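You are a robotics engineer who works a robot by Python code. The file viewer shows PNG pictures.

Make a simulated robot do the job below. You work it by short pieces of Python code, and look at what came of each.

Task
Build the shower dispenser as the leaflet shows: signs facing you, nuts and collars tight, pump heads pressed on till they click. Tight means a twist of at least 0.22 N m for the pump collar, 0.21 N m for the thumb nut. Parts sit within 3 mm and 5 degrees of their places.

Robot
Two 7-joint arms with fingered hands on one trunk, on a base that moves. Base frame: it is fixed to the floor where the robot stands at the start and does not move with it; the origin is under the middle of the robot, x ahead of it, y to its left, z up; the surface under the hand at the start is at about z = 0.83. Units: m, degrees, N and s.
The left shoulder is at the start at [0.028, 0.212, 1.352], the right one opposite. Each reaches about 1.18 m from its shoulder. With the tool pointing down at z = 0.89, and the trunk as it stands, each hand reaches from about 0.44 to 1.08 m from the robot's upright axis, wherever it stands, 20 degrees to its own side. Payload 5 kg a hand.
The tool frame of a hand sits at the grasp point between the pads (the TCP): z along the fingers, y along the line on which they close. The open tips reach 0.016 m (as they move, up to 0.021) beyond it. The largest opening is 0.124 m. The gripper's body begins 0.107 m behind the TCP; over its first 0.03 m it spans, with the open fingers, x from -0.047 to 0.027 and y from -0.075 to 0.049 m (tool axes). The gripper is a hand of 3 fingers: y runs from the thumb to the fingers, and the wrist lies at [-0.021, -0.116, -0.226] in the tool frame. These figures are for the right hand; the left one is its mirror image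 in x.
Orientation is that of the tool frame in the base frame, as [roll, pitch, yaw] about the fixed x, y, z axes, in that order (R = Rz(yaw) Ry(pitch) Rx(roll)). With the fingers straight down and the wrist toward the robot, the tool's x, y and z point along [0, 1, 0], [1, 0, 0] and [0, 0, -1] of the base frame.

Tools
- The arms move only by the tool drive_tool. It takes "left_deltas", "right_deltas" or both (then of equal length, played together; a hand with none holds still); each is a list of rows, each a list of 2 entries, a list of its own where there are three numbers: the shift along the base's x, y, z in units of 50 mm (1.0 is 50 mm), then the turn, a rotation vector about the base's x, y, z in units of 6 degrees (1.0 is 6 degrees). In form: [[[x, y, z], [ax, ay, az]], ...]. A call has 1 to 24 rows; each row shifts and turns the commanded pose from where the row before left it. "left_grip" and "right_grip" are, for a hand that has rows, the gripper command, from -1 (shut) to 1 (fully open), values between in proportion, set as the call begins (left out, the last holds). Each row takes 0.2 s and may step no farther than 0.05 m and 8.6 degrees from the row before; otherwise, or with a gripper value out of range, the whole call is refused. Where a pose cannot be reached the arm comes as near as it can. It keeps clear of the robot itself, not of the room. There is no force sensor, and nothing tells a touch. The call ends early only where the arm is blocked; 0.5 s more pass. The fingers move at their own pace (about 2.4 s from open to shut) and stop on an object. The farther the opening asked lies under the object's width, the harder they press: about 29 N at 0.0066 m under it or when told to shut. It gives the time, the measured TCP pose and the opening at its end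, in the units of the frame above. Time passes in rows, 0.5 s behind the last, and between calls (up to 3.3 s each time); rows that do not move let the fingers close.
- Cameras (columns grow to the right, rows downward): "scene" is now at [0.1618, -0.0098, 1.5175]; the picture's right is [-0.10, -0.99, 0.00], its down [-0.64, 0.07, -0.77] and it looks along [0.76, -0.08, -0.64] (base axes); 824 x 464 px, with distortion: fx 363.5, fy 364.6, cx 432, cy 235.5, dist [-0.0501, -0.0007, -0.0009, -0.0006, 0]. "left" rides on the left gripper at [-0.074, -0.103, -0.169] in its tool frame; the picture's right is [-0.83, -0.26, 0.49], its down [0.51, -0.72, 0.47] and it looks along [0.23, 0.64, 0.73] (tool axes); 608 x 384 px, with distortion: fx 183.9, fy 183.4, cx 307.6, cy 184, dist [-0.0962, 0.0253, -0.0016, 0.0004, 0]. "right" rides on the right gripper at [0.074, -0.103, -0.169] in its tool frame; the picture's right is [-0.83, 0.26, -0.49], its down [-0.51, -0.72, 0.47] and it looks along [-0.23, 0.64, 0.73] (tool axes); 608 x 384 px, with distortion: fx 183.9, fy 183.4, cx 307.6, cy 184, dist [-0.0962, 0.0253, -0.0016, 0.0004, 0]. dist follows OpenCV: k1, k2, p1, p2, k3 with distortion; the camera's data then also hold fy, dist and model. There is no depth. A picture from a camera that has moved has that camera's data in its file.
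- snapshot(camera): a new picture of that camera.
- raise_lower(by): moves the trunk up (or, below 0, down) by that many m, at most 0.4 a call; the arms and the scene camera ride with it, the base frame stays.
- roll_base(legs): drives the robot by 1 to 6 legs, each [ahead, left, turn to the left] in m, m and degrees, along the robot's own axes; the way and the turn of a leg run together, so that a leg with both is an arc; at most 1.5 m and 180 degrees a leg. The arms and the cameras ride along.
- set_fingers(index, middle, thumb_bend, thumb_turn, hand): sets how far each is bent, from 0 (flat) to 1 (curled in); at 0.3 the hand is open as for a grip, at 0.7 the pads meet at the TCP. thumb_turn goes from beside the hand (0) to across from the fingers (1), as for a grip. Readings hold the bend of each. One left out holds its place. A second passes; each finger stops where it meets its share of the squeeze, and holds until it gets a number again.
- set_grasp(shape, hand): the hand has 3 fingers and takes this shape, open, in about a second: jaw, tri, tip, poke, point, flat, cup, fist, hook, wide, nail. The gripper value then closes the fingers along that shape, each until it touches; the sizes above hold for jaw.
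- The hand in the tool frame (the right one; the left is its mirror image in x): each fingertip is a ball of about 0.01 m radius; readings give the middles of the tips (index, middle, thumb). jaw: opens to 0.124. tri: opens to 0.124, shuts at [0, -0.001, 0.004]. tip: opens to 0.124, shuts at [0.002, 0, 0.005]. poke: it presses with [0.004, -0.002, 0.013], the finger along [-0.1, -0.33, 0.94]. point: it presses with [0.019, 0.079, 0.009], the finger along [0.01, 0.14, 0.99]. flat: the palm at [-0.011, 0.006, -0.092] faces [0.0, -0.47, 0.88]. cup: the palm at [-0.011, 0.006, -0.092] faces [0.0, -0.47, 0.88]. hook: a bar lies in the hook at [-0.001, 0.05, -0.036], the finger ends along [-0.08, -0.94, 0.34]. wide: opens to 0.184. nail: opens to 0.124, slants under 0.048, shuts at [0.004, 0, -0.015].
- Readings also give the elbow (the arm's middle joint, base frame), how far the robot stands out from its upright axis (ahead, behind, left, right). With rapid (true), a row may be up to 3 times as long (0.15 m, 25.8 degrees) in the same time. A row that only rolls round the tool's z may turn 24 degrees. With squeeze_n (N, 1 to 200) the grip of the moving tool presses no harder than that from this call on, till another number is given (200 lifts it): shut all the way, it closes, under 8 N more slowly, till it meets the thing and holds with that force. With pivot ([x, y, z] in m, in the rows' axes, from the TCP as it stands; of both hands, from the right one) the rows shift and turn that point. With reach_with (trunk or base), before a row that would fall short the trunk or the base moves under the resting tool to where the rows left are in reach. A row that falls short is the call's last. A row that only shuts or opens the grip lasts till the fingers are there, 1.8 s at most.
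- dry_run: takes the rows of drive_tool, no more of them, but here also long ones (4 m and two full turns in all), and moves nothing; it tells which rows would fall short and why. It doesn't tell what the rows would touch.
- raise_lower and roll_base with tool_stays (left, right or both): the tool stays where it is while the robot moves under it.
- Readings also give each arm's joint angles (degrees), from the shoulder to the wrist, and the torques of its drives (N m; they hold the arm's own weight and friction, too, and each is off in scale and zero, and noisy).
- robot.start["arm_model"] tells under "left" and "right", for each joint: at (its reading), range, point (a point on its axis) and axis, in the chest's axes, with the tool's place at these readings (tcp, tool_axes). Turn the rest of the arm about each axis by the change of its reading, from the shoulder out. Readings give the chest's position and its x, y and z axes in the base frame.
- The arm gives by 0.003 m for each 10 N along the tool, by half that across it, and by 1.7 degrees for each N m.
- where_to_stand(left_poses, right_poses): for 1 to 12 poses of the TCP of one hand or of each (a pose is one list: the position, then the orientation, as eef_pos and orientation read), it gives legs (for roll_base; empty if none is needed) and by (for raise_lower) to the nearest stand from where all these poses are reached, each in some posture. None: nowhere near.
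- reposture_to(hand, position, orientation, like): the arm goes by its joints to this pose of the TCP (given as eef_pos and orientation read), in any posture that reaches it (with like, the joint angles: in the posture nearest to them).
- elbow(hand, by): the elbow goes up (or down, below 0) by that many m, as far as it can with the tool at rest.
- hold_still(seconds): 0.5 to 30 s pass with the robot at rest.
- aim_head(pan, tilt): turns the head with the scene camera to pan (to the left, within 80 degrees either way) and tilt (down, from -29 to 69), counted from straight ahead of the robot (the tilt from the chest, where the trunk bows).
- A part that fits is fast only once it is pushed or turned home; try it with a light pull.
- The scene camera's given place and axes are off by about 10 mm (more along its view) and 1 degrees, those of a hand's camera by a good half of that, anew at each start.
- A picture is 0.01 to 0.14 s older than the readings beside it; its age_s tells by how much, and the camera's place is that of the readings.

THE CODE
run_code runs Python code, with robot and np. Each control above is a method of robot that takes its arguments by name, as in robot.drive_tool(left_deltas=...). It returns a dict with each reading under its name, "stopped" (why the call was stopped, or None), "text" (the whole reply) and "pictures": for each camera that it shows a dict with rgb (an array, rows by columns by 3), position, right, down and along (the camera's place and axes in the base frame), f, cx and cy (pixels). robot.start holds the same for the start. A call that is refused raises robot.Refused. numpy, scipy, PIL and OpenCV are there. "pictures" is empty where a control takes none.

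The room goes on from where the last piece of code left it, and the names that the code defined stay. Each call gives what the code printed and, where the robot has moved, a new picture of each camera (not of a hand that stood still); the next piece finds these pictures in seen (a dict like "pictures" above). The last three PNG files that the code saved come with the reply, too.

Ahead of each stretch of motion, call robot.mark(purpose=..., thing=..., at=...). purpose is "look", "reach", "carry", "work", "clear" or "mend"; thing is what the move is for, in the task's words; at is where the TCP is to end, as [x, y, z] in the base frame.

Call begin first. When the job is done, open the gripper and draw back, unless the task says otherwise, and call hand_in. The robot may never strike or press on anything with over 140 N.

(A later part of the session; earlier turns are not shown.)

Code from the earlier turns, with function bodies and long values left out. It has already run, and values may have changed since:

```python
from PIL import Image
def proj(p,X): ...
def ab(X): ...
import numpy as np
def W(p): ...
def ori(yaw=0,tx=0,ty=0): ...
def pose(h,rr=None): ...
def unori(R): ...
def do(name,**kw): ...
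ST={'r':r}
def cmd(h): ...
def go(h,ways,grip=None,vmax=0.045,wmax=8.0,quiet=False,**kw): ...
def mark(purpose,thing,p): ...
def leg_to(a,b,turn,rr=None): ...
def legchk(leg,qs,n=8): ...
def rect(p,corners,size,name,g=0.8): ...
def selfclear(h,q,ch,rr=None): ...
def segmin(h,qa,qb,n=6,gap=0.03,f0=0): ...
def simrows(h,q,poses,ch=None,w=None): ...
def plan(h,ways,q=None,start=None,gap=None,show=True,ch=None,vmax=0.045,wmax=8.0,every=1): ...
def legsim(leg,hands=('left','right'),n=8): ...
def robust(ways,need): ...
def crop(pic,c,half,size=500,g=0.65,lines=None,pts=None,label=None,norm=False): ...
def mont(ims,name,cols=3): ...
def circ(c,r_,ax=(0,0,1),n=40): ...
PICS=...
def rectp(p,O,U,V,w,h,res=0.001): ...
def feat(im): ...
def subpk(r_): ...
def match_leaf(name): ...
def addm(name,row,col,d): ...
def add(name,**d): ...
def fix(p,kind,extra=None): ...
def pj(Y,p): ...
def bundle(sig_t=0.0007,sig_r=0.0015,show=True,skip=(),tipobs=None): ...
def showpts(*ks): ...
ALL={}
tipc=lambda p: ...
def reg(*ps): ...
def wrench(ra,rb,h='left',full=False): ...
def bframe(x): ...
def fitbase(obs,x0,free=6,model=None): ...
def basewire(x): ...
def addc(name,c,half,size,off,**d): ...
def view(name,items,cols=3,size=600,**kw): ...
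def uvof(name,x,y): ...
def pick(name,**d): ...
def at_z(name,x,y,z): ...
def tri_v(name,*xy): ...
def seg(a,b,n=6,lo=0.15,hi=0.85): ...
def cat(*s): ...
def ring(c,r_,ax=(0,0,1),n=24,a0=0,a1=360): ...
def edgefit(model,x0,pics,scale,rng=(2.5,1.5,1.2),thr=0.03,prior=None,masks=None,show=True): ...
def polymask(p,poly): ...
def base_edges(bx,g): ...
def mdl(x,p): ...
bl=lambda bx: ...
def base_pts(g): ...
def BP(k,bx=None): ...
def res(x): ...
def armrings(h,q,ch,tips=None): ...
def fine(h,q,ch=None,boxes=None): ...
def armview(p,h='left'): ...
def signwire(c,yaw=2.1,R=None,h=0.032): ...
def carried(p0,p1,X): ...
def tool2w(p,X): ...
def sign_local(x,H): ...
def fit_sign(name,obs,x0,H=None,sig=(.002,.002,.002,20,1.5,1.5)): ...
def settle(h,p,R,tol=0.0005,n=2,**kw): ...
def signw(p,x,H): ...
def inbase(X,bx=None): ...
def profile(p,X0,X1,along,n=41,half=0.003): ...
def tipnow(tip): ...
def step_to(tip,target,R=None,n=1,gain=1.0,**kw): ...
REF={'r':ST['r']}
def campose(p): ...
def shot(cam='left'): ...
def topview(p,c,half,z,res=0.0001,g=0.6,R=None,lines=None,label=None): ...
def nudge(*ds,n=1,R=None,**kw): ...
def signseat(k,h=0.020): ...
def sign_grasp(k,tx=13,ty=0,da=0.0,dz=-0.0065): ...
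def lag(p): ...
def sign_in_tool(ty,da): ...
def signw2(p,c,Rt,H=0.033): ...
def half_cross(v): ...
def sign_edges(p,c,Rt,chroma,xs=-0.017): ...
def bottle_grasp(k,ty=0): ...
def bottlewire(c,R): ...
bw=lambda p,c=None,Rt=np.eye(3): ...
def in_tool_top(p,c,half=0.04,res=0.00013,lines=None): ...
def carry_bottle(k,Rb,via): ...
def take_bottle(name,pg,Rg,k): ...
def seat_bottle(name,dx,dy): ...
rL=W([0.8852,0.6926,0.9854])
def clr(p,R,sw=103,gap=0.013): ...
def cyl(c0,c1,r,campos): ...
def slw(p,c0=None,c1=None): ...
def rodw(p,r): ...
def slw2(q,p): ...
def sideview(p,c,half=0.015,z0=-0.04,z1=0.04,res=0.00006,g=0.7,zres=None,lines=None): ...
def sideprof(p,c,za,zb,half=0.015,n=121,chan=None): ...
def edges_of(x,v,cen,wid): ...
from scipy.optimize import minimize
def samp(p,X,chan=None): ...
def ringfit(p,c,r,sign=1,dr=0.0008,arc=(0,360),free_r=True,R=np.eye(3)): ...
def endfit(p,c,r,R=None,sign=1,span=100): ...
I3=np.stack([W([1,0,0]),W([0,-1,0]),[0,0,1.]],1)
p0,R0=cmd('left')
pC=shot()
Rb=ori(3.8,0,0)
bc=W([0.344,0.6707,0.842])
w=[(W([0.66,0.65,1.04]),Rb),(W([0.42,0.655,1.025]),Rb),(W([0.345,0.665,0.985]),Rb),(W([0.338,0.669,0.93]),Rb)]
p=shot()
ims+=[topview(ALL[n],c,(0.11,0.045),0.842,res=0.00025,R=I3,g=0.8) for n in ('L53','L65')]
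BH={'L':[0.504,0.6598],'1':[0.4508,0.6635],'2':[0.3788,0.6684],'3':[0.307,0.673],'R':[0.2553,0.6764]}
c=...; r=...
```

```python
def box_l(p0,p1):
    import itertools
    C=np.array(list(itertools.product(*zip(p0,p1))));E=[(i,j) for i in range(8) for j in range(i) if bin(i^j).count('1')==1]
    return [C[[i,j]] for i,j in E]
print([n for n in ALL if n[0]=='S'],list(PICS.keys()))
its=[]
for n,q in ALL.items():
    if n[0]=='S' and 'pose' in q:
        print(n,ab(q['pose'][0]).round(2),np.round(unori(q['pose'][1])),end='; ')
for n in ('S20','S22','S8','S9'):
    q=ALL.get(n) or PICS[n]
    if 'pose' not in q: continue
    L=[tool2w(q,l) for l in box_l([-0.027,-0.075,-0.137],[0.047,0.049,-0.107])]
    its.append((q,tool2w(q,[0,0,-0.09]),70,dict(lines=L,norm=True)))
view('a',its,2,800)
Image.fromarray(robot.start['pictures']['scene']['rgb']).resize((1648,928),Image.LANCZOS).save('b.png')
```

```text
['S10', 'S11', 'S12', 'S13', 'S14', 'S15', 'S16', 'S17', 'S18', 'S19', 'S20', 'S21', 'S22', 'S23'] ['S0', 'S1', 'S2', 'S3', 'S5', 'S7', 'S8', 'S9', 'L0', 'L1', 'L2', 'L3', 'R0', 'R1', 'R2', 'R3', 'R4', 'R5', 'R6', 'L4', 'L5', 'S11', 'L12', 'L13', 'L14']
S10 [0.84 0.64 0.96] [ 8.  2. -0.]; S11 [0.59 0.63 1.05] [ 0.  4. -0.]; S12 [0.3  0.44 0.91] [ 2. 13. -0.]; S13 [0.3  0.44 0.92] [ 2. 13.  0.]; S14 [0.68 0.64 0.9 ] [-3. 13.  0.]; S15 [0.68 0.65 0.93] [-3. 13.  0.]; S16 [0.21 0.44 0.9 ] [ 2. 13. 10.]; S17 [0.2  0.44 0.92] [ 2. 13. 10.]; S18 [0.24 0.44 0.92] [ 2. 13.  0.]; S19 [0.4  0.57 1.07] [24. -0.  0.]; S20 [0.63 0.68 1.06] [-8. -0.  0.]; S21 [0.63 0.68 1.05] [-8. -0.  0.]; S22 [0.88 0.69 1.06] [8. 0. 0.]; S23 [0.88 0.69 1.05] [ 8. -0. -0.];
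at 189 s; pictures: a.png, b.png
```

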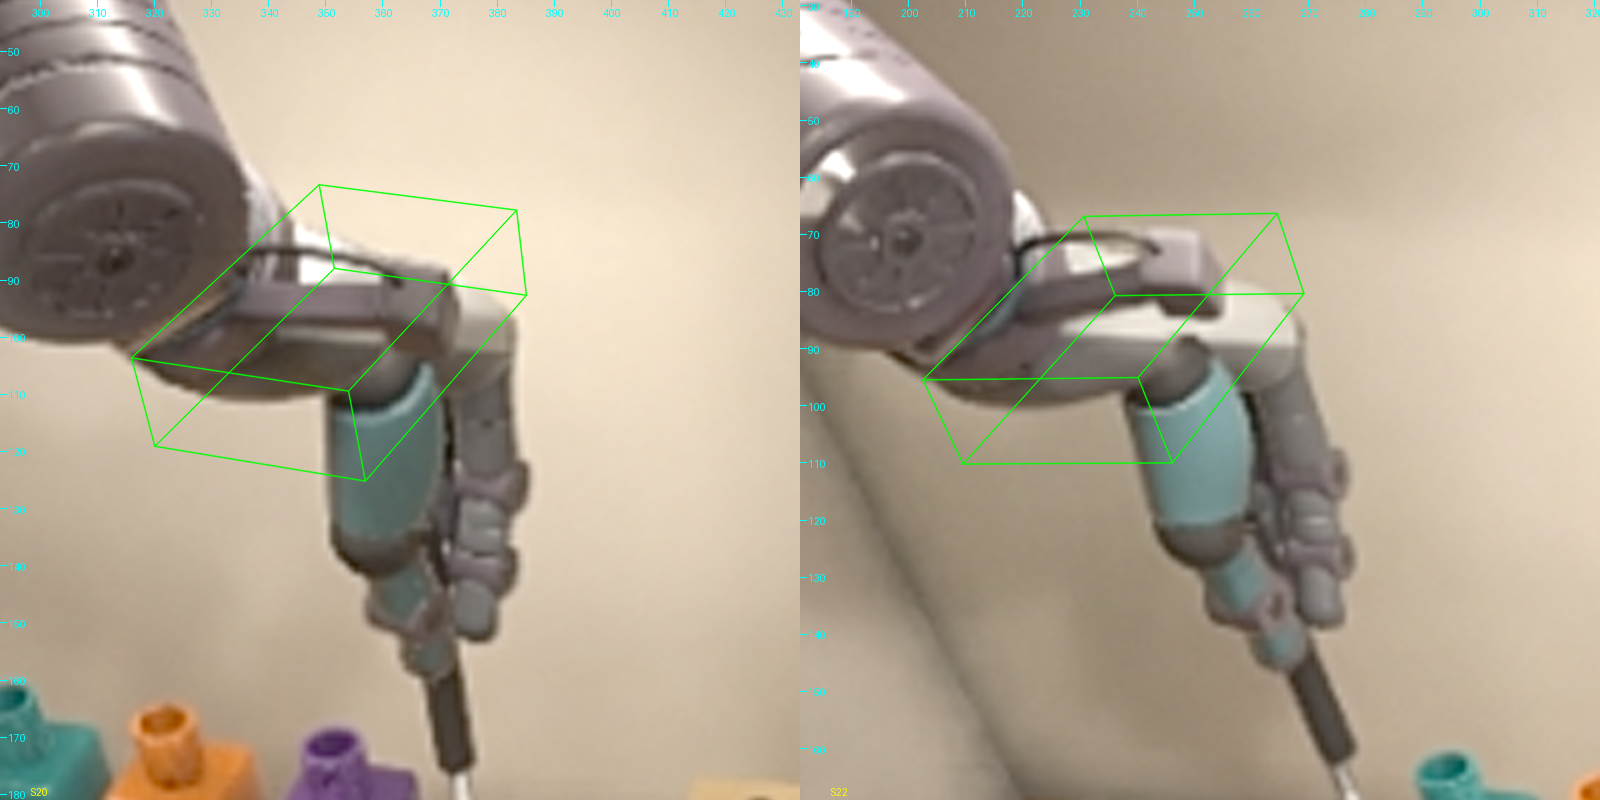

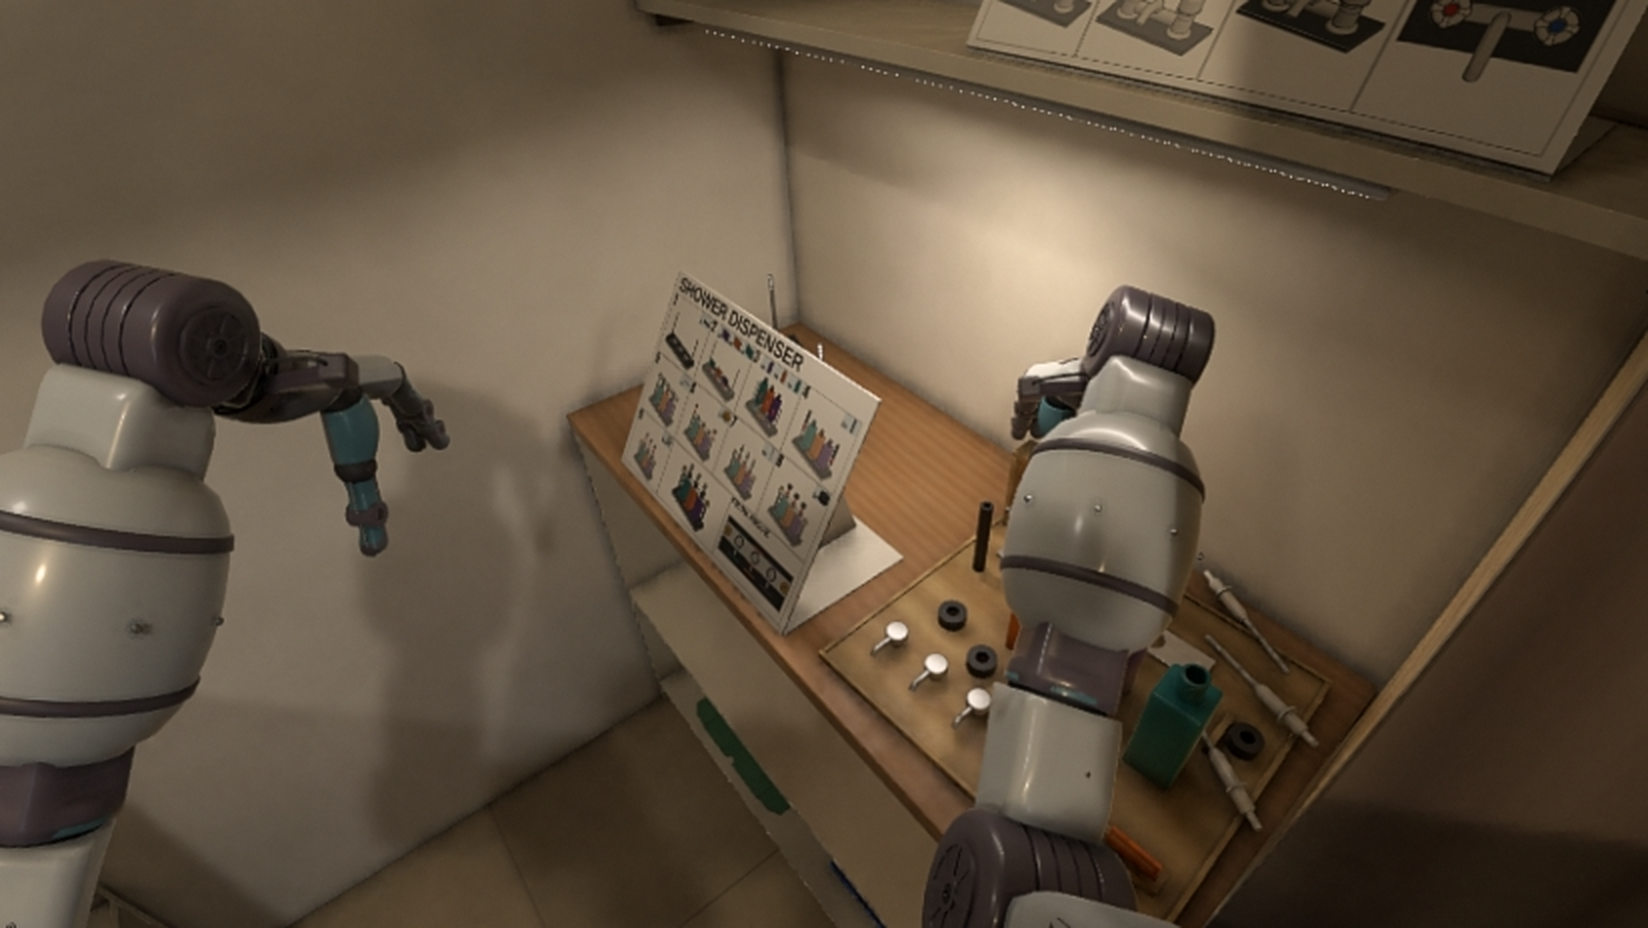

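```python
Rb=ori(3.65,0,-15)
gN=np.array([-0.002,-0.0003,-0.0025])
pb=W([0.347,0.6700,0.839])-Rb@gN
ax=Rb[:,2]
w=[(pb-ax*0.05,Rb),(pb-ax*0.012,Rb,3)]
q=plan('left',w+[(pb,Rb)],gap=0.052,show=False)
go('left',w);REF['r']=ST['r']
p=shot();s=shot('scene');print(lag(p),ST['r']['left_fingertips'])
def barw(c,R):
    L=[c+np.array([[.138,.021,0],[.138,-.021,0],[-.138,-.021,0],[-.138,.021,0],[.138,.021,0]])@R.T]
    for x,r in((-.1247,.0048),(-.0718,.0136),(0,.0136),(.0718,.0136),(.1247,.0048)):L.append(circ(c+R[:,0]*x,r,R[:,2]))
    return L
def Rlev(yaw):
    A=ori(yaw,0,0);return np.stack([A[:,0],-A[:,1],-A[:,2]],1)
L=barw(W([0.3785,0.6673,0.8425]),Rlev(3.65))+[circ(tool2w(p,t),0.01,p['along']) for t in p['tips']]
view('a',[(p,tool2w(p,[0,0,0]),70,dict(norm=True,lines=L)),(s,tool2w(p,[0,0,-0.05]),60,dict(norm=True))],2,800)
c,r,sc=ringfit(p,W([0.3068,0.672,0.8425]),0.0136,dr=0.001);print(ab(c),r,ab(tool2w(p,gN)))
```

```text
rows 6 worst (0.053, 'desk', 'hand') joint margin 31 q end [  96.   11. -116.   82.   43.  -71.   87.]
t 190.7 stop None | left tcp [0.3481 0.6701 0.8491] ori [  3.8  -0.1 -14.6] gap 0.052 sw 106 q [  96.1   10.9 -114.8   82.4   43.5  -71.5   86.4] tq [43.85, -3.11, 18.08, 0.44, -1.15, -0.63, 0.48] (0.061, 'leaflet', 'fore')
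   err mm [ 1.6 -0.2  0.4] deg [-0.12 -0.39  0.12]
[ 1.4 -1.   0.3] [[-0.0017, 0.036, -0.0122], [0.0119, -0.004, -0.0563], [-0.0021, -0.0367, -0.0125]]
[0.3061 0.6712 0.8425] 0.013287109806047054 [0.3454 0.6691 0.8509]
at 191 s; pictures: scene, left, a.png
```

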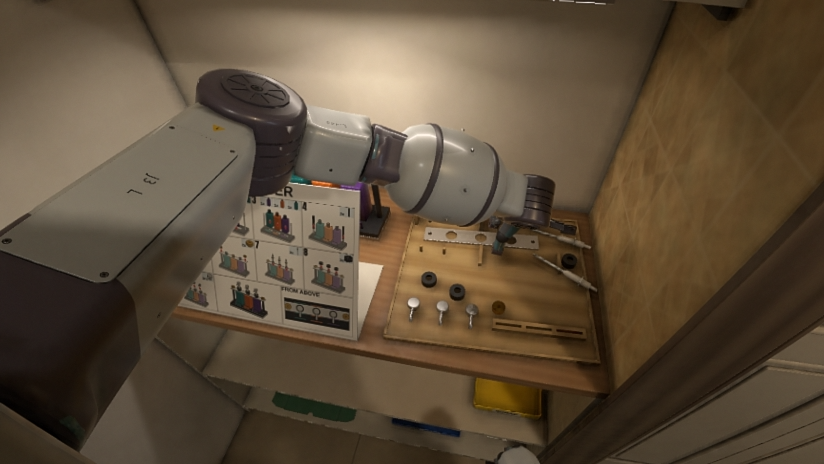

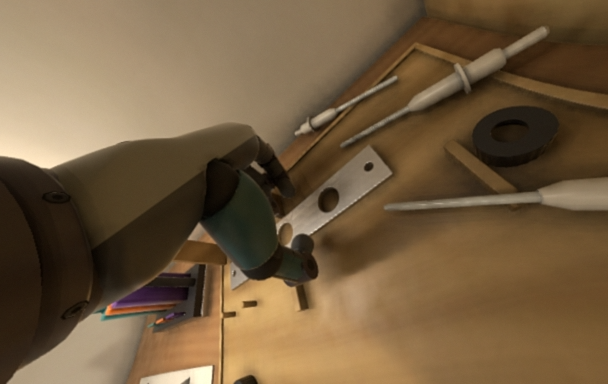

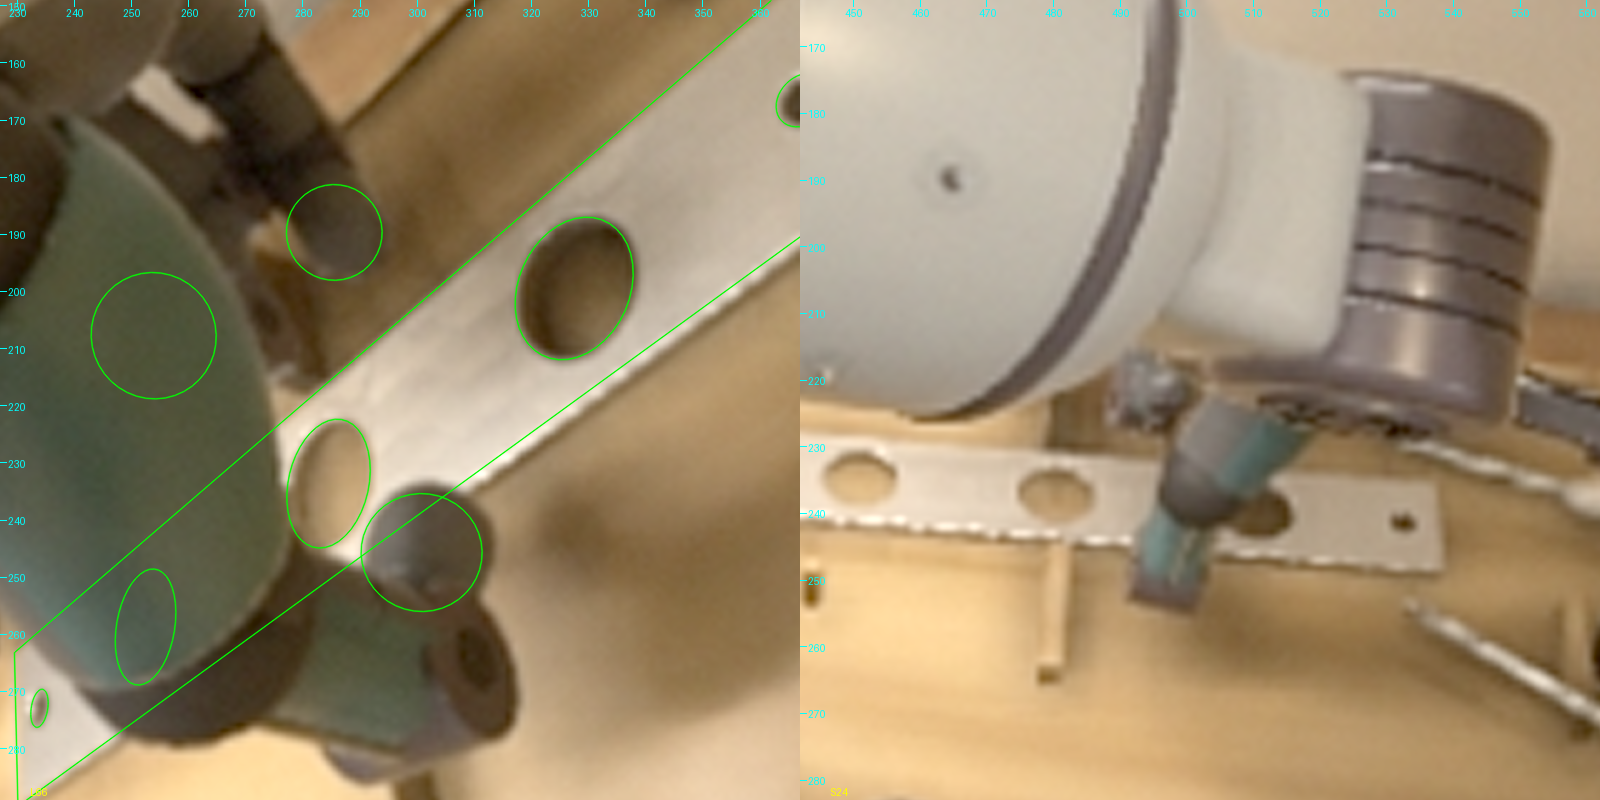

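```python
nudge((2.0,0.3,-10,2))
for i in range(4):
    F=wrench(REF['r'],ST['r']);dz=pose('left')[0][2]-cmd('left')[0][2]
    if F[2]<-3.2: break
    nudge((0,0,-3,1))
p=shot();print(lag(p),ab(tool2w(p,gN)),ST['r']['left_fingertips'],wrench(REF['r'],ST['r'],full=True))
```

```text
t 191.5 off cmd mm [1.5 0.2 0.7] F [-0.2 -0.1  0.3] gap 0.052 tq [0.91, -1.25, -0.56, 0.44]
  t 192.0 off cmd mm [0.9 0.8 2.9] F [-1.1 -0.6 -4.6] gap 0.0517 tq [1.43, -0.63, -0.11, 0.37]
[1.  0.9 1.5] [0.347  0.6709 0.8391] [[-0.0028, 0.0356, -0.012], [0.0119, -0.004, -0.0563], [-0.0021, -0.0367, -0.0125]] (array([-0.8, -0.9, -4.8]), array([-0.13, -0.03, -0.22]))
at 192 s; pictures: scene, left
```

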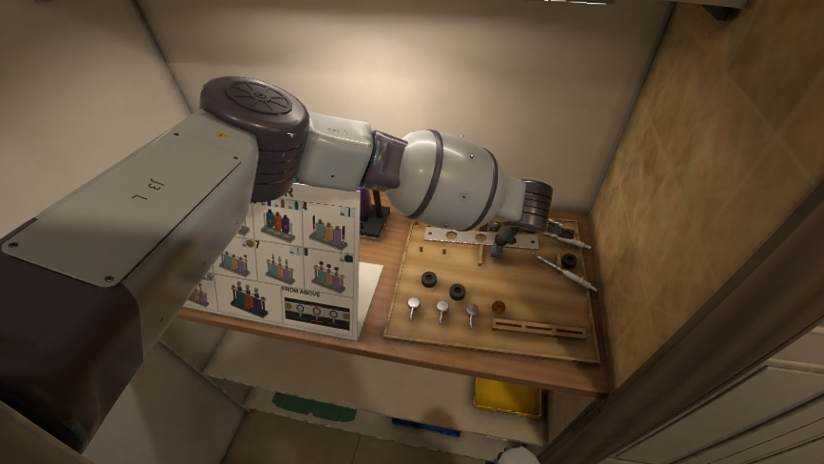

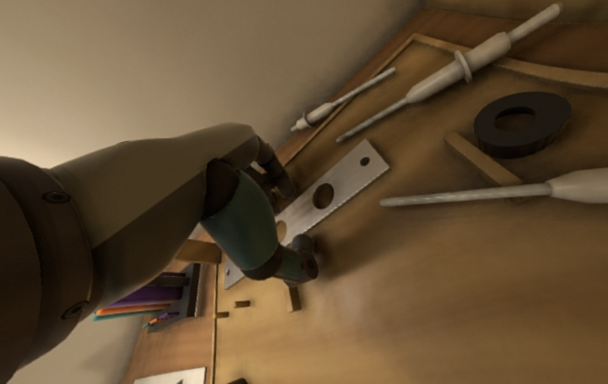

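```python
nudge((0,0,-0.5),grip=-1,squeeze_n=10)
nudge((0,0,0))
p=shot();print(lag(p),ab(tool2w(p,gN)),ST['r']['left_fingertips'],wrench(REF['r'],ST['r'],full=True))
L=barw(W([0.3785,0.6673,0.8425]),Rlev(3.65))+[circ(tool2w(p,t),0.01,p['along']) for t in p['tips']]
view('a',[(p,tool2w(p,[0,0,0]),80,dict(norm=True,lines=L)),(p,tool2w(p,[0,0,0]),80,dict(norm=True))],2,800)
```

```text
t 192.7 off cmd mm [1.1 0.8 0. ] F [ 0.  -1.7 -0.7] gap 0.0391 tq [0.86, -0.7, -0.59, 0.35]
  t 193.5 off cmd mm [0.9 1.  0.4] F [ 0.5 -0.9 -1.1] gap 0.0342 tq [0.57, -0.92, -0.66, 0.29]
[ 0.3 -0.7  0.3] [0.3463 0.6693 0.8374] [[-0.0048, 0.0266, -0.0136], [0.0125, -0.0041, -0.0622], [-0.0029, -0.0299, -0.0153]] (array([-0.5,  0.2, -1.7]), array([0.19, 0.29, 0.  ]))
at 194 s; pictures: scene, left, a.png
```

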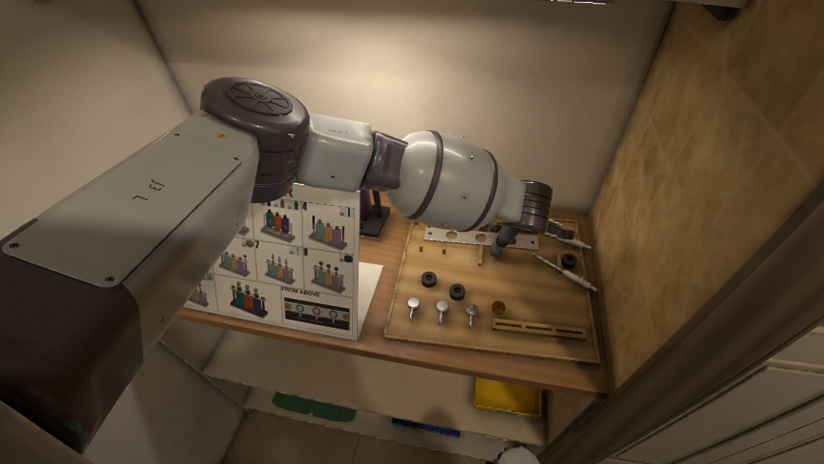

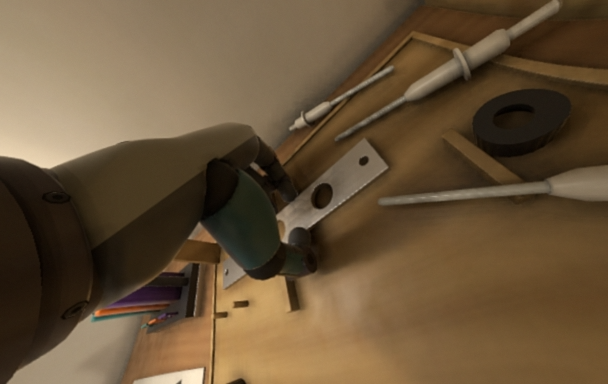

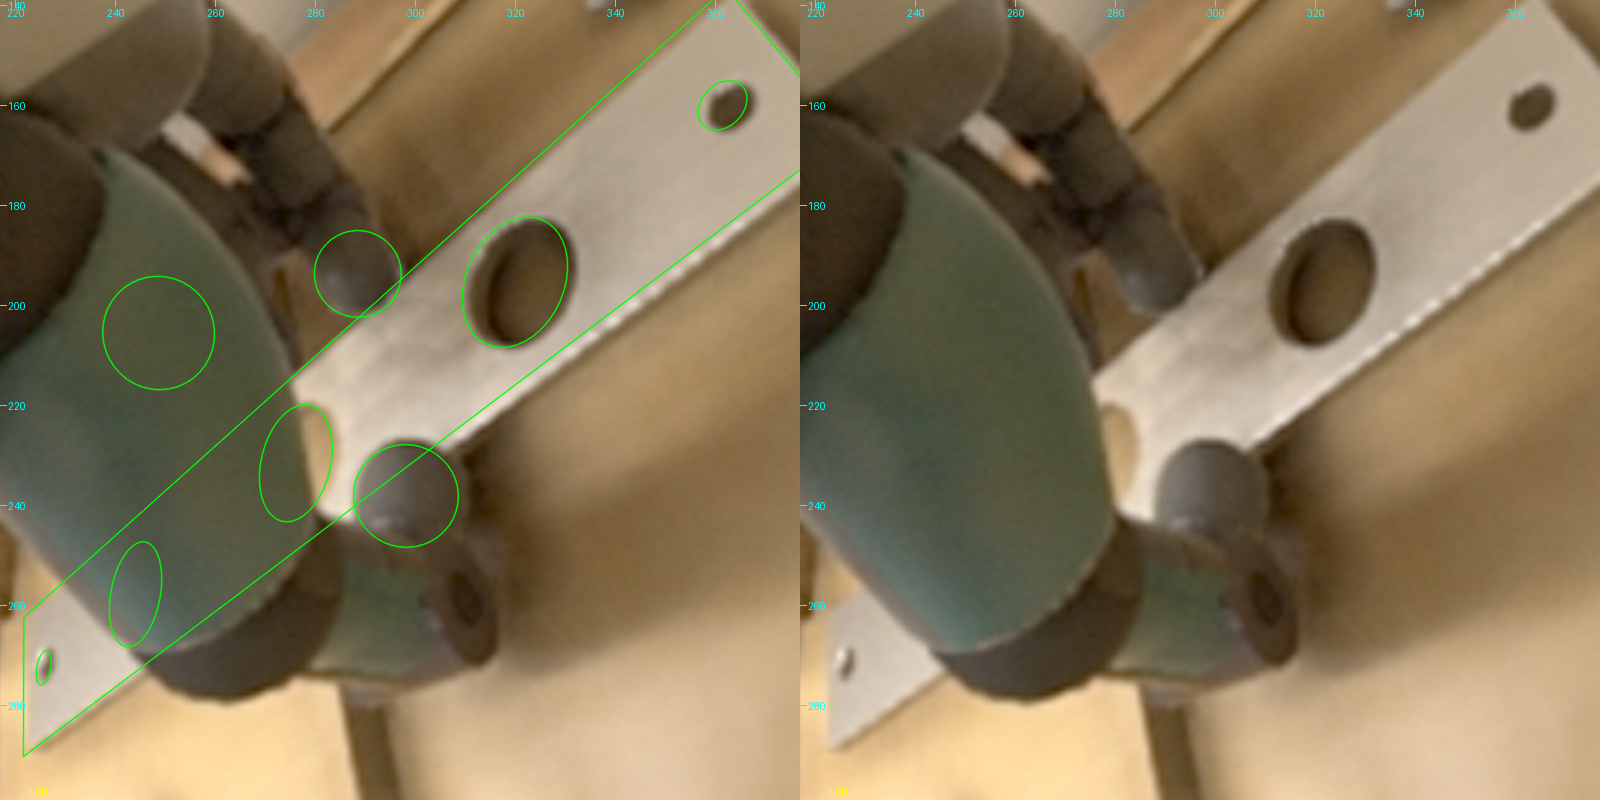

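```python
mark('carry','silver bar',W([0.73,0.686,0.965]))
nudge((-1,0,6),(-1.5,0,7))
p=shot();s=shot('scene');print(lag(p),ab(tool2w(p,gN)),ST['r']['left_fingertips'],wrench(REF['r'],ST['r'],full=True))
L=barw(W([0.3785-0.0035,0.6673,0.8555]),Rlev(3.65))+[circ(tool2w(p,t),0.01,p['along']) for t in p['tips']]
view('a',[(p,tool2w(p,[0,0,0]),80,dict(norm=True,lines=L)),(s,W([0.38,0.667,0.85]),70,dict(norm=True,lines=L[:6]))],2,800)
```

```text
t 194.5 off cmd mm [ 2.2  0.9 -1.4] F [ 0.7 -0.1  1.7] gap 0.0307 tq [-0.06, -1.27, -0.88, 0.46]
[ 2.  -1.3 -1.7] [0.3455 0.6685 0.8484] [[-0.0057, 0.0226, -0.0166], [0.0133, -0.003, -0.0707], [-0.0029, -0.0256, -0.017]] (array([-0.7,  1.2,  1.1]), array([0.26, 0.34, 0.24]))
at 195 s; pictures: scene, left, a.png
```

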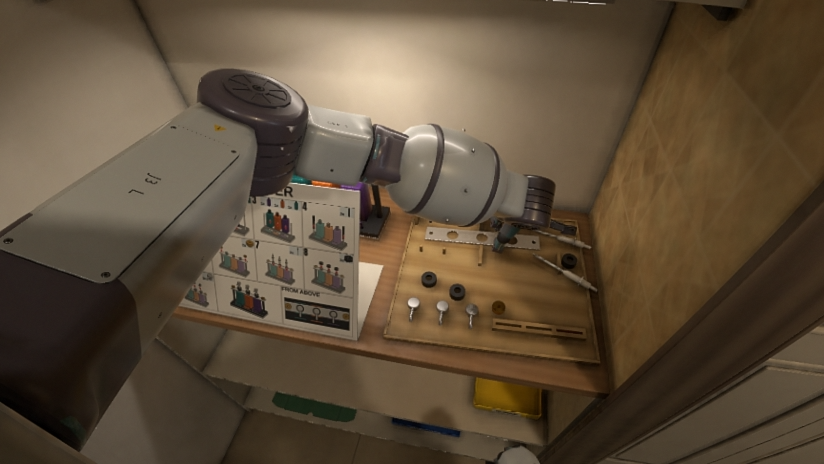

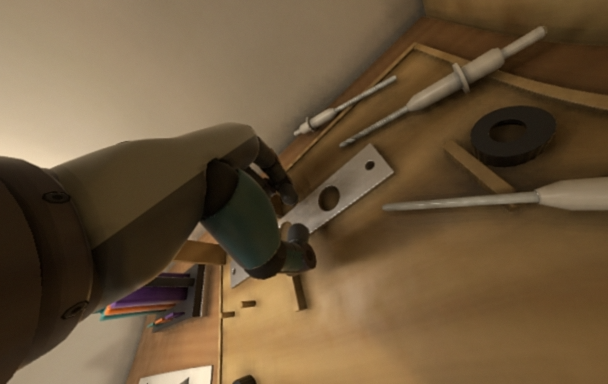

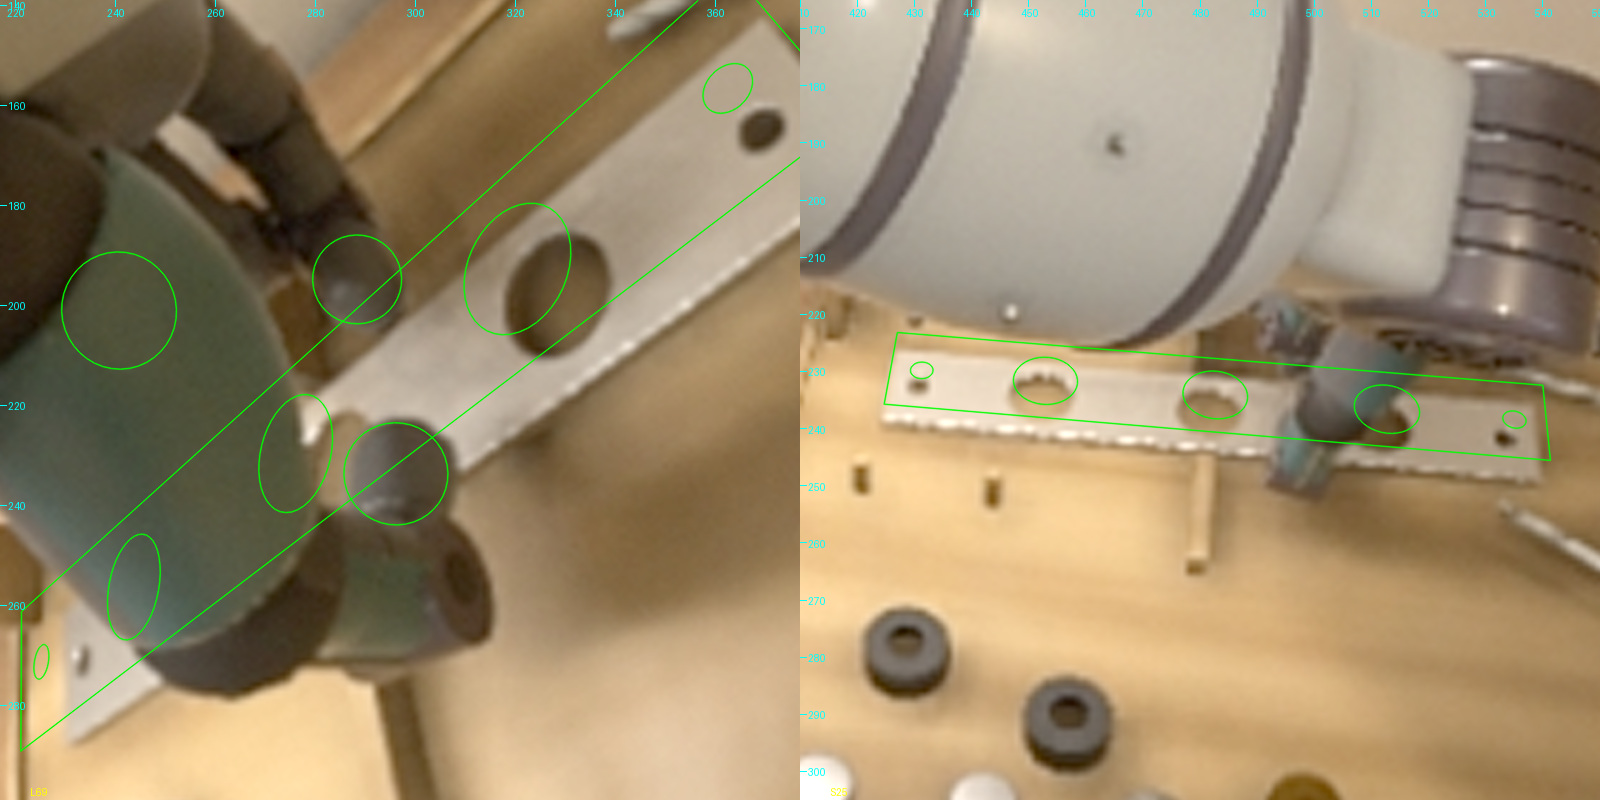

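```python
from scipy.spatial.transform import Rotation as Rot
BX_=dict(L=.1247,h1=.0718,h2=0,h3=-.0718,R=-.1247)
def bar_edges(parts):
    P=[];N=[]
    for k in parts:
        if isinstance(k,str) and k in BX_:
            r=.0136 if k[0]=='h' else .0046;t=np.linspace(0,2*np.pi,40 if k[0]=='h' else 16,endpoint=False);e=np.c_[np.cos(t),np.sin(t),0*t]
            P.append(e*r+[BX_[k],0,0]);N.append(e)
        elif k[0]=='end':
            y=np.linspace(-.019,.019,16);P.append(np.c_[0*y+k[1]*.138,y,0*y]);N.append(np.tile([-k[1],0,0],(16,1)))
        else:
            x=np.arange(k[2],k[3],0.003);P.append(np.c_[x,0*x+k[1]*.021,0*x]);N.append(np.tile([0,-k[1],0],(len(x),1)))
    return np.vstack(P),np.vstack(N).astype(float)
def fitpose(obs,c,R,ds=(0.004,0.002,0.001),chan=2,free=range(6),sc=(1,1,1,1,1,1)):
    "obs: (pic,points,normals toward the brighter side,weight)"
    free=list(free)
    def un(y):
        x=np.zeros(6);x[free]=y;return c+R@x[:3]/1000,R@Rot.from_rotvec(np.radians(x[3:]*[2,0.5,0.5])).as_matrix()
    y=np.zeros(len(free))
    for d in ds:
        def f(y):
            cc,RR=un(y);s=0
            for q,P,N,w in obs:
                dd=max(d,0.6*np.linalg.norm(cc-q['position'])/q['f']);X=cc+P@RR.T;n=N@RR.T
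                v=sum(np.log(samp(q,X+n*dd*k)[:,chan].clip(3))-np.log(samp(q,X-n*dd*k)[:,chan].clip(3)) for k in(0.5,1))/2
                s-=w*np.sum(np.tanh(v*1.5))
            return s
        o=minimize(f,y,method='Powell',options=dict(xtol=0.02,ftol=1e-4));y=o.x
    return *un(y),o.fun
def lev(R):
    x,y=ab(R[:,0]),ab(R[:,1]);return 'yaw %.2f left end up %.2f front up %.2f'%(np.degrees(np.arctan2(-x[1],x[0])),np.degrees(np.arcsin(x[2])),np.degrees(np.arcsin(y[2])))
PH=bar_edges(['h3','R','L',('end',-1),('end',1),('e',1,-.135,-.05),('e',-1,-.135,-.05),('e',1,.11,.135)])
PS=bar_edges(['h1','h2','R','L',('end',-1),('end',1),('e',1,-.135,-.05),('e',1,.0,.135),('e',-1,0,.135),('e',-1,-.135,-.09)])
c0=W([0.3785,0.6673,0.8425]);R0=Rlev(3.65);its=[]
for n,sn in (('L66','S24'),('L68',None),('L69','S25')):
    q=ALL[n];c,R,f=fitpose([(q,*PH,1)],c0+[0,0,0.003*(n=='L69')],R0);print(n,ab(c).round(4),lev(R),round(f,1))
    its.append((q,tool2w(q,[0,0,0]),85,dict(norm=True,lines=barw(c,R))))
    if sn:
        c2,R2,f=fitpose([(ALL[sn],*PS,1)],c0+[0,0,0.003*(n=='L69')],R0,free=[0,2,4]);print(sn,ab(c2).round(4),lev(R2),round(f,1))
view('a',its,3,620)
```

```text
L66 [0.3778 0.6669 0.8423] yaw 3.52 left end up -0.07 front up -1.76 -119.4
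S24 [0.3793 0.6672 0.8424] yaw 3.65 left end up -0.10 front up 0.00 -157.5
L68 [0.3776 0.6672 0.8413] yaw 3.25 left end up 0.06 front up -1.79 -122.4
L69 [0.3764 0.6673 0.8409] yaw 3.07 left end up -0.02 front up -1.99 -123.0
S25 [0.3764 0.6674 0.843 ] yaw 3.65 left end up 0.51 front up 0.00 -160.4
at 195 s; pictures: a.png
```

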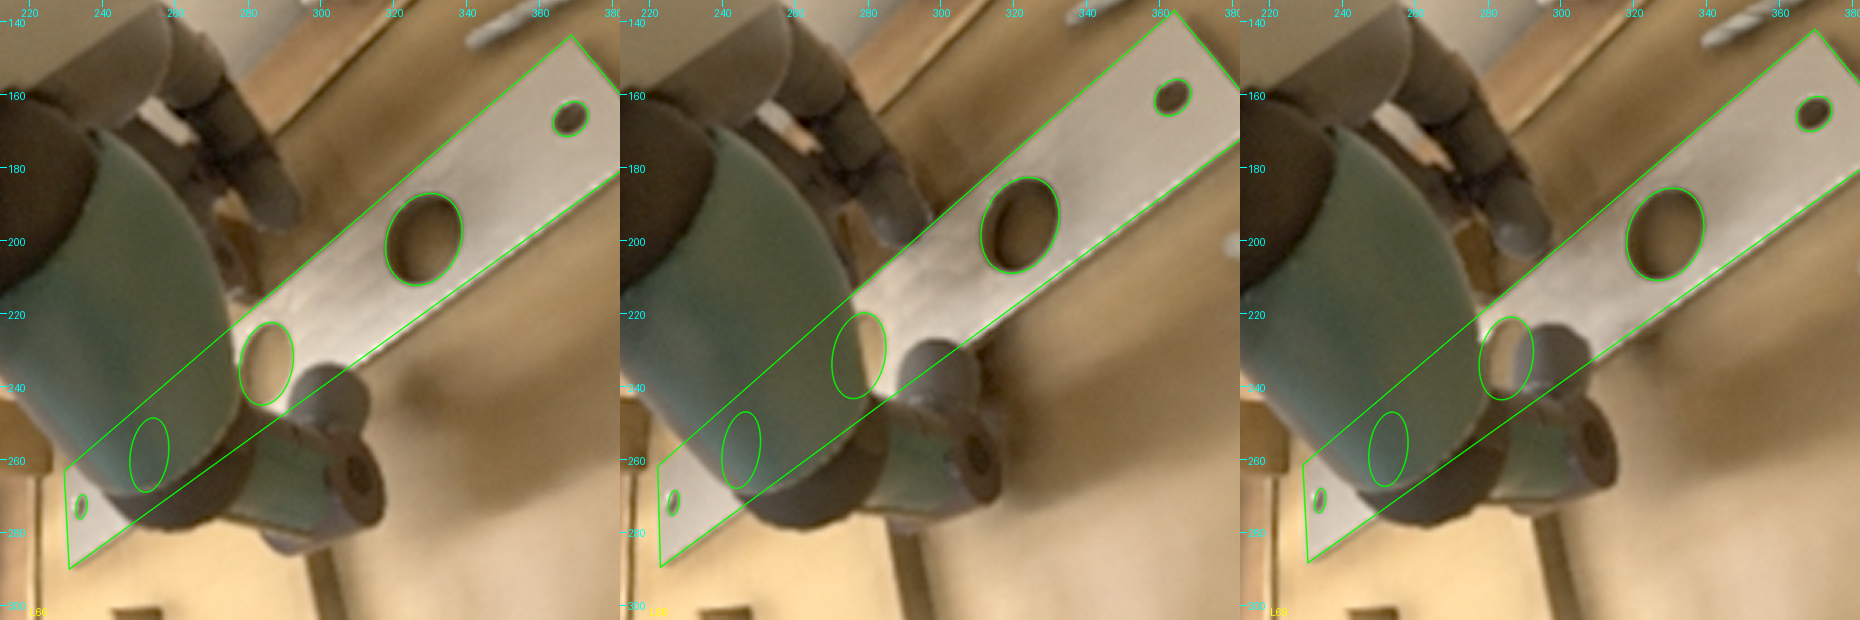

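```python
mark('mend','silver bar',W([0.328,0.670,0.836]))
Rb=ori(3.4,0,0)
gN=np.array([-0.003,-0.0008,-0.003])
pb=W([0.3245,0.6708,0.839])-Rb@gN
go('left',[(pb+[0,0,0.011],Rb,3),(pb+[0,0,0.004],Rb,2)],grip=-0.21);REF['r']=ST['r']
p=shot();print(lag(p),ST['r']['left_fingertips'],ab(tool2w(p,gN)))
c,R,f=fitpose([(p,*PH,1)],c0,R0);print(ab(c).round(4),lev(R),round(f,1),'pinch in bar',((tool2w(p,gN)-c)@R*1000).round(1))
view('a',[(p,tool2w(p,[0,0,0]),85,dict(norm=True,lines=barw(c,R)+[circ(tool2w(p,t),0.01,p['along']) for t in p['tips']]))],1,800)
```

```text
t 196.1 stop None | left tcp [0.329  0.6683 0.8407] ori [ 3.5 -0.2  0.1] gap 0.0491 sw 102 q [  93.1   16.3 -111.2   85.4   39.5  -60.6   92.7] tq [44.34, -3.44, 19.32, 1.53, -1.15, -0.37, 0.38] (0.021, 'leaflet', 'fore')
   err mm [ 1.4 -3.1  0.7] deg [-0.21 -0.09  0.1 ]
[ 0.2 -3.   0.4] [[-0.0037, 0.0343, -0.014], [0.0134, -0.004, -0.0564], [-0.0028, -0.0351, -0.0154]] [0.3247 0.6677 0.8434]
[0.3744 0.6677 0.8424] yaw 2.92 left end up -0.15 front up -1.93 -124.0 pinch in bar [-49.6   2.5   0.9]
at 196 s; pictures: scene, left, a.png
```

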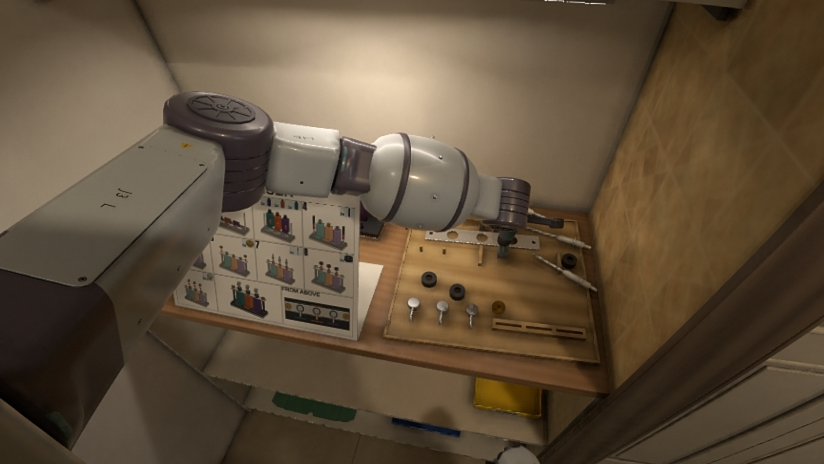

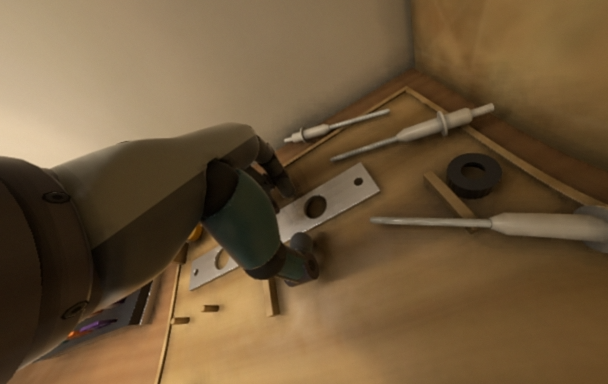

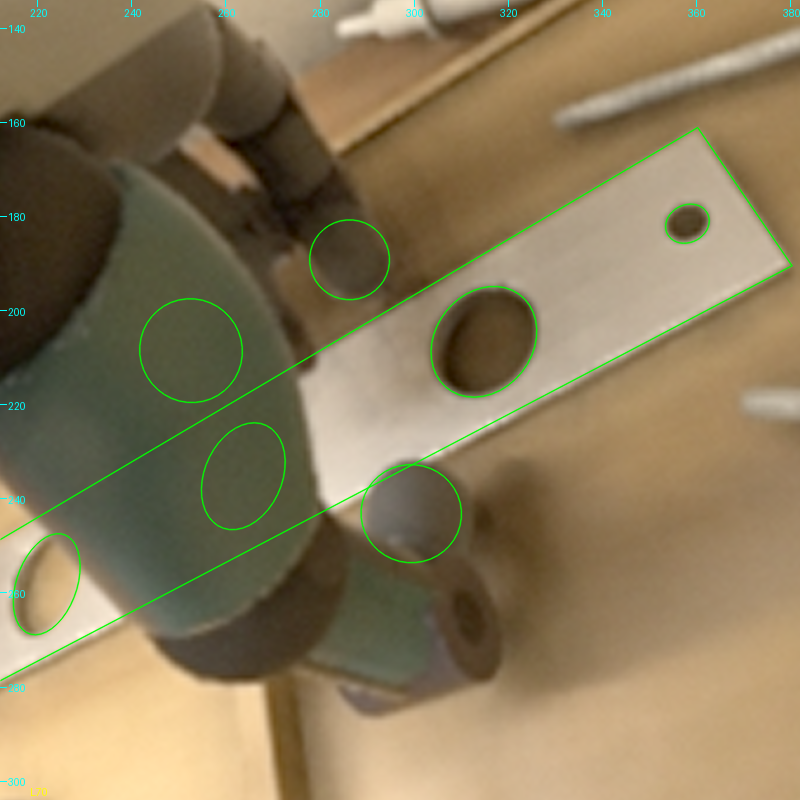

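```python
nudge((0,-2.3,-3),(0,0,-6,1))
for i in range(3):
    F=wrench(REF['r'],ST['r'])
    if F[2]<-5: break
    nudge((0,0,-2.5,1))
p=shot();print(lag(p),ab(tool2w(p,gN)),ST['r']['left_fingertips'],wrench(REF['r'],ST['r'],full=True))
c,R,f=fitpose([(p,*PH,1)],c0,R0);print(ab(c).round(4),lev(R),round(f,1),'pinch in bar',((tool2w(p,gN)-c)@R*1000).round(1),'tips',((tool2w(p,p['tips'][[0,2]])-c)@R*1000).round(1))
view('a',[(p,tool2w(p,[0,0,0]),50,dict(norm=True))],1,800)
```

```text
t 196.8 off cmd mm [0.4 2.  2.7] F [-1.   0.  -5.5] gap 0.0487 tq [1.61, -0.55, -0.2, 0.36]
[ 0.2 -1.4  3.7] [0.3246 0.6716 0.8377] [[-0.0037, 0.0343, -0.014], [0.0134, -0.004, -0.0564], [-0.0028, -0.0351, -0.0154]] (array([-2.7,  1.5, -6. ]), array([0.32, 0.37, 0.19]))
[0.3752 0.668  0.8425] yaw 3.18 left end up 0.21 front up -2.52 -125.9 pinch in bar [-50.7  -0.6  -4.6] tips [[-51.1 -36.1   5.2]
 [-50.7  33.3   9. ]]
at 197 s; pictures: scene, left, a.png
```

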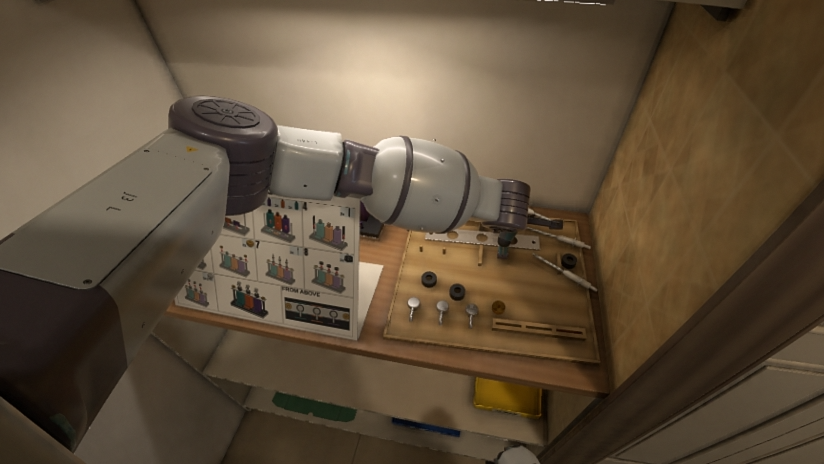

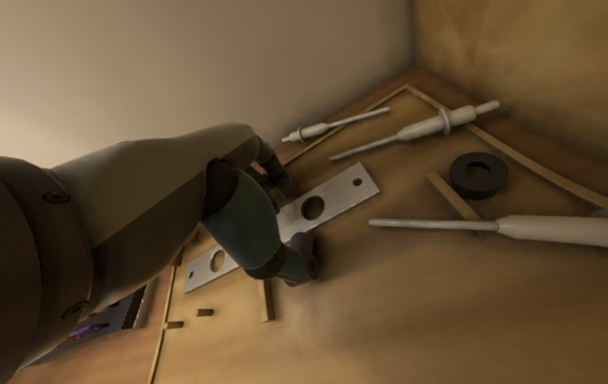

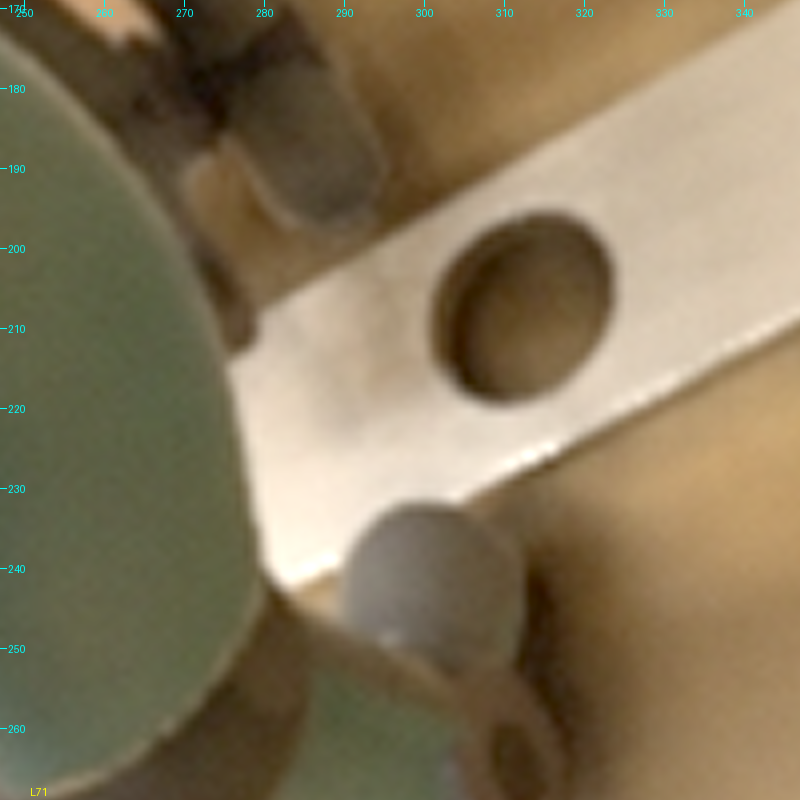

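```python
nudge((0,0,-0.7),(0,0,-0.8),(0,0,0,3),grip=-1,squeeze_n=14)
p=shot();print(lag(p),ab(tool2w(p,gN)),ST['r']['left_fingertips'],wrench(REF['r'],ST['r'],full=True))
c,R,f=fitpose([(p,*PH,1)],c0,R0);print(ab(c).round(4),lev(R),round(f,1),'pinch in bar',((tool2w(p,gN)-c)@R*1000).round(1),'tips',((tool2w(p,p['tips'][[0,2]])-c)@R*1000).round(1))
view('a',[(p,tool2w(p,[0,0,0]),50,dict(norm=True)),(p,tool2w(p,[0,0,0]),100,dict(norm=True,lines=barw(c,R)))],2,800)
```

```text
t 198.6 off cmd mm [-0.1  2.1  2.5] F [-0.9  1.1 -5.5] gap 0.036 tq [1.66, -0.88, -0.23, 0.41]
[ 0.6 -2.3  2.7] [0.325  0.6708 0.8352] [[-0.0042, 0.0264, -0.015], [0.0132, -0.0041, -0.0619], [-0.0023, -0.0298, -0.016]] (array([ 1. , -1.1, -5. ]), array([-0.54, -0.44, -0.16]))
[0.3755 0.6682 0.8419] yaw 3.13 left end up -0.00 front up -1.82 -125.3 pinch in bar [-50.6   0.4  -6.6] tips [[-51.5 -27.1   4.7]
 [-50.   29.    7.1]]
at 199 s; pictures: scene, left, a.png
```

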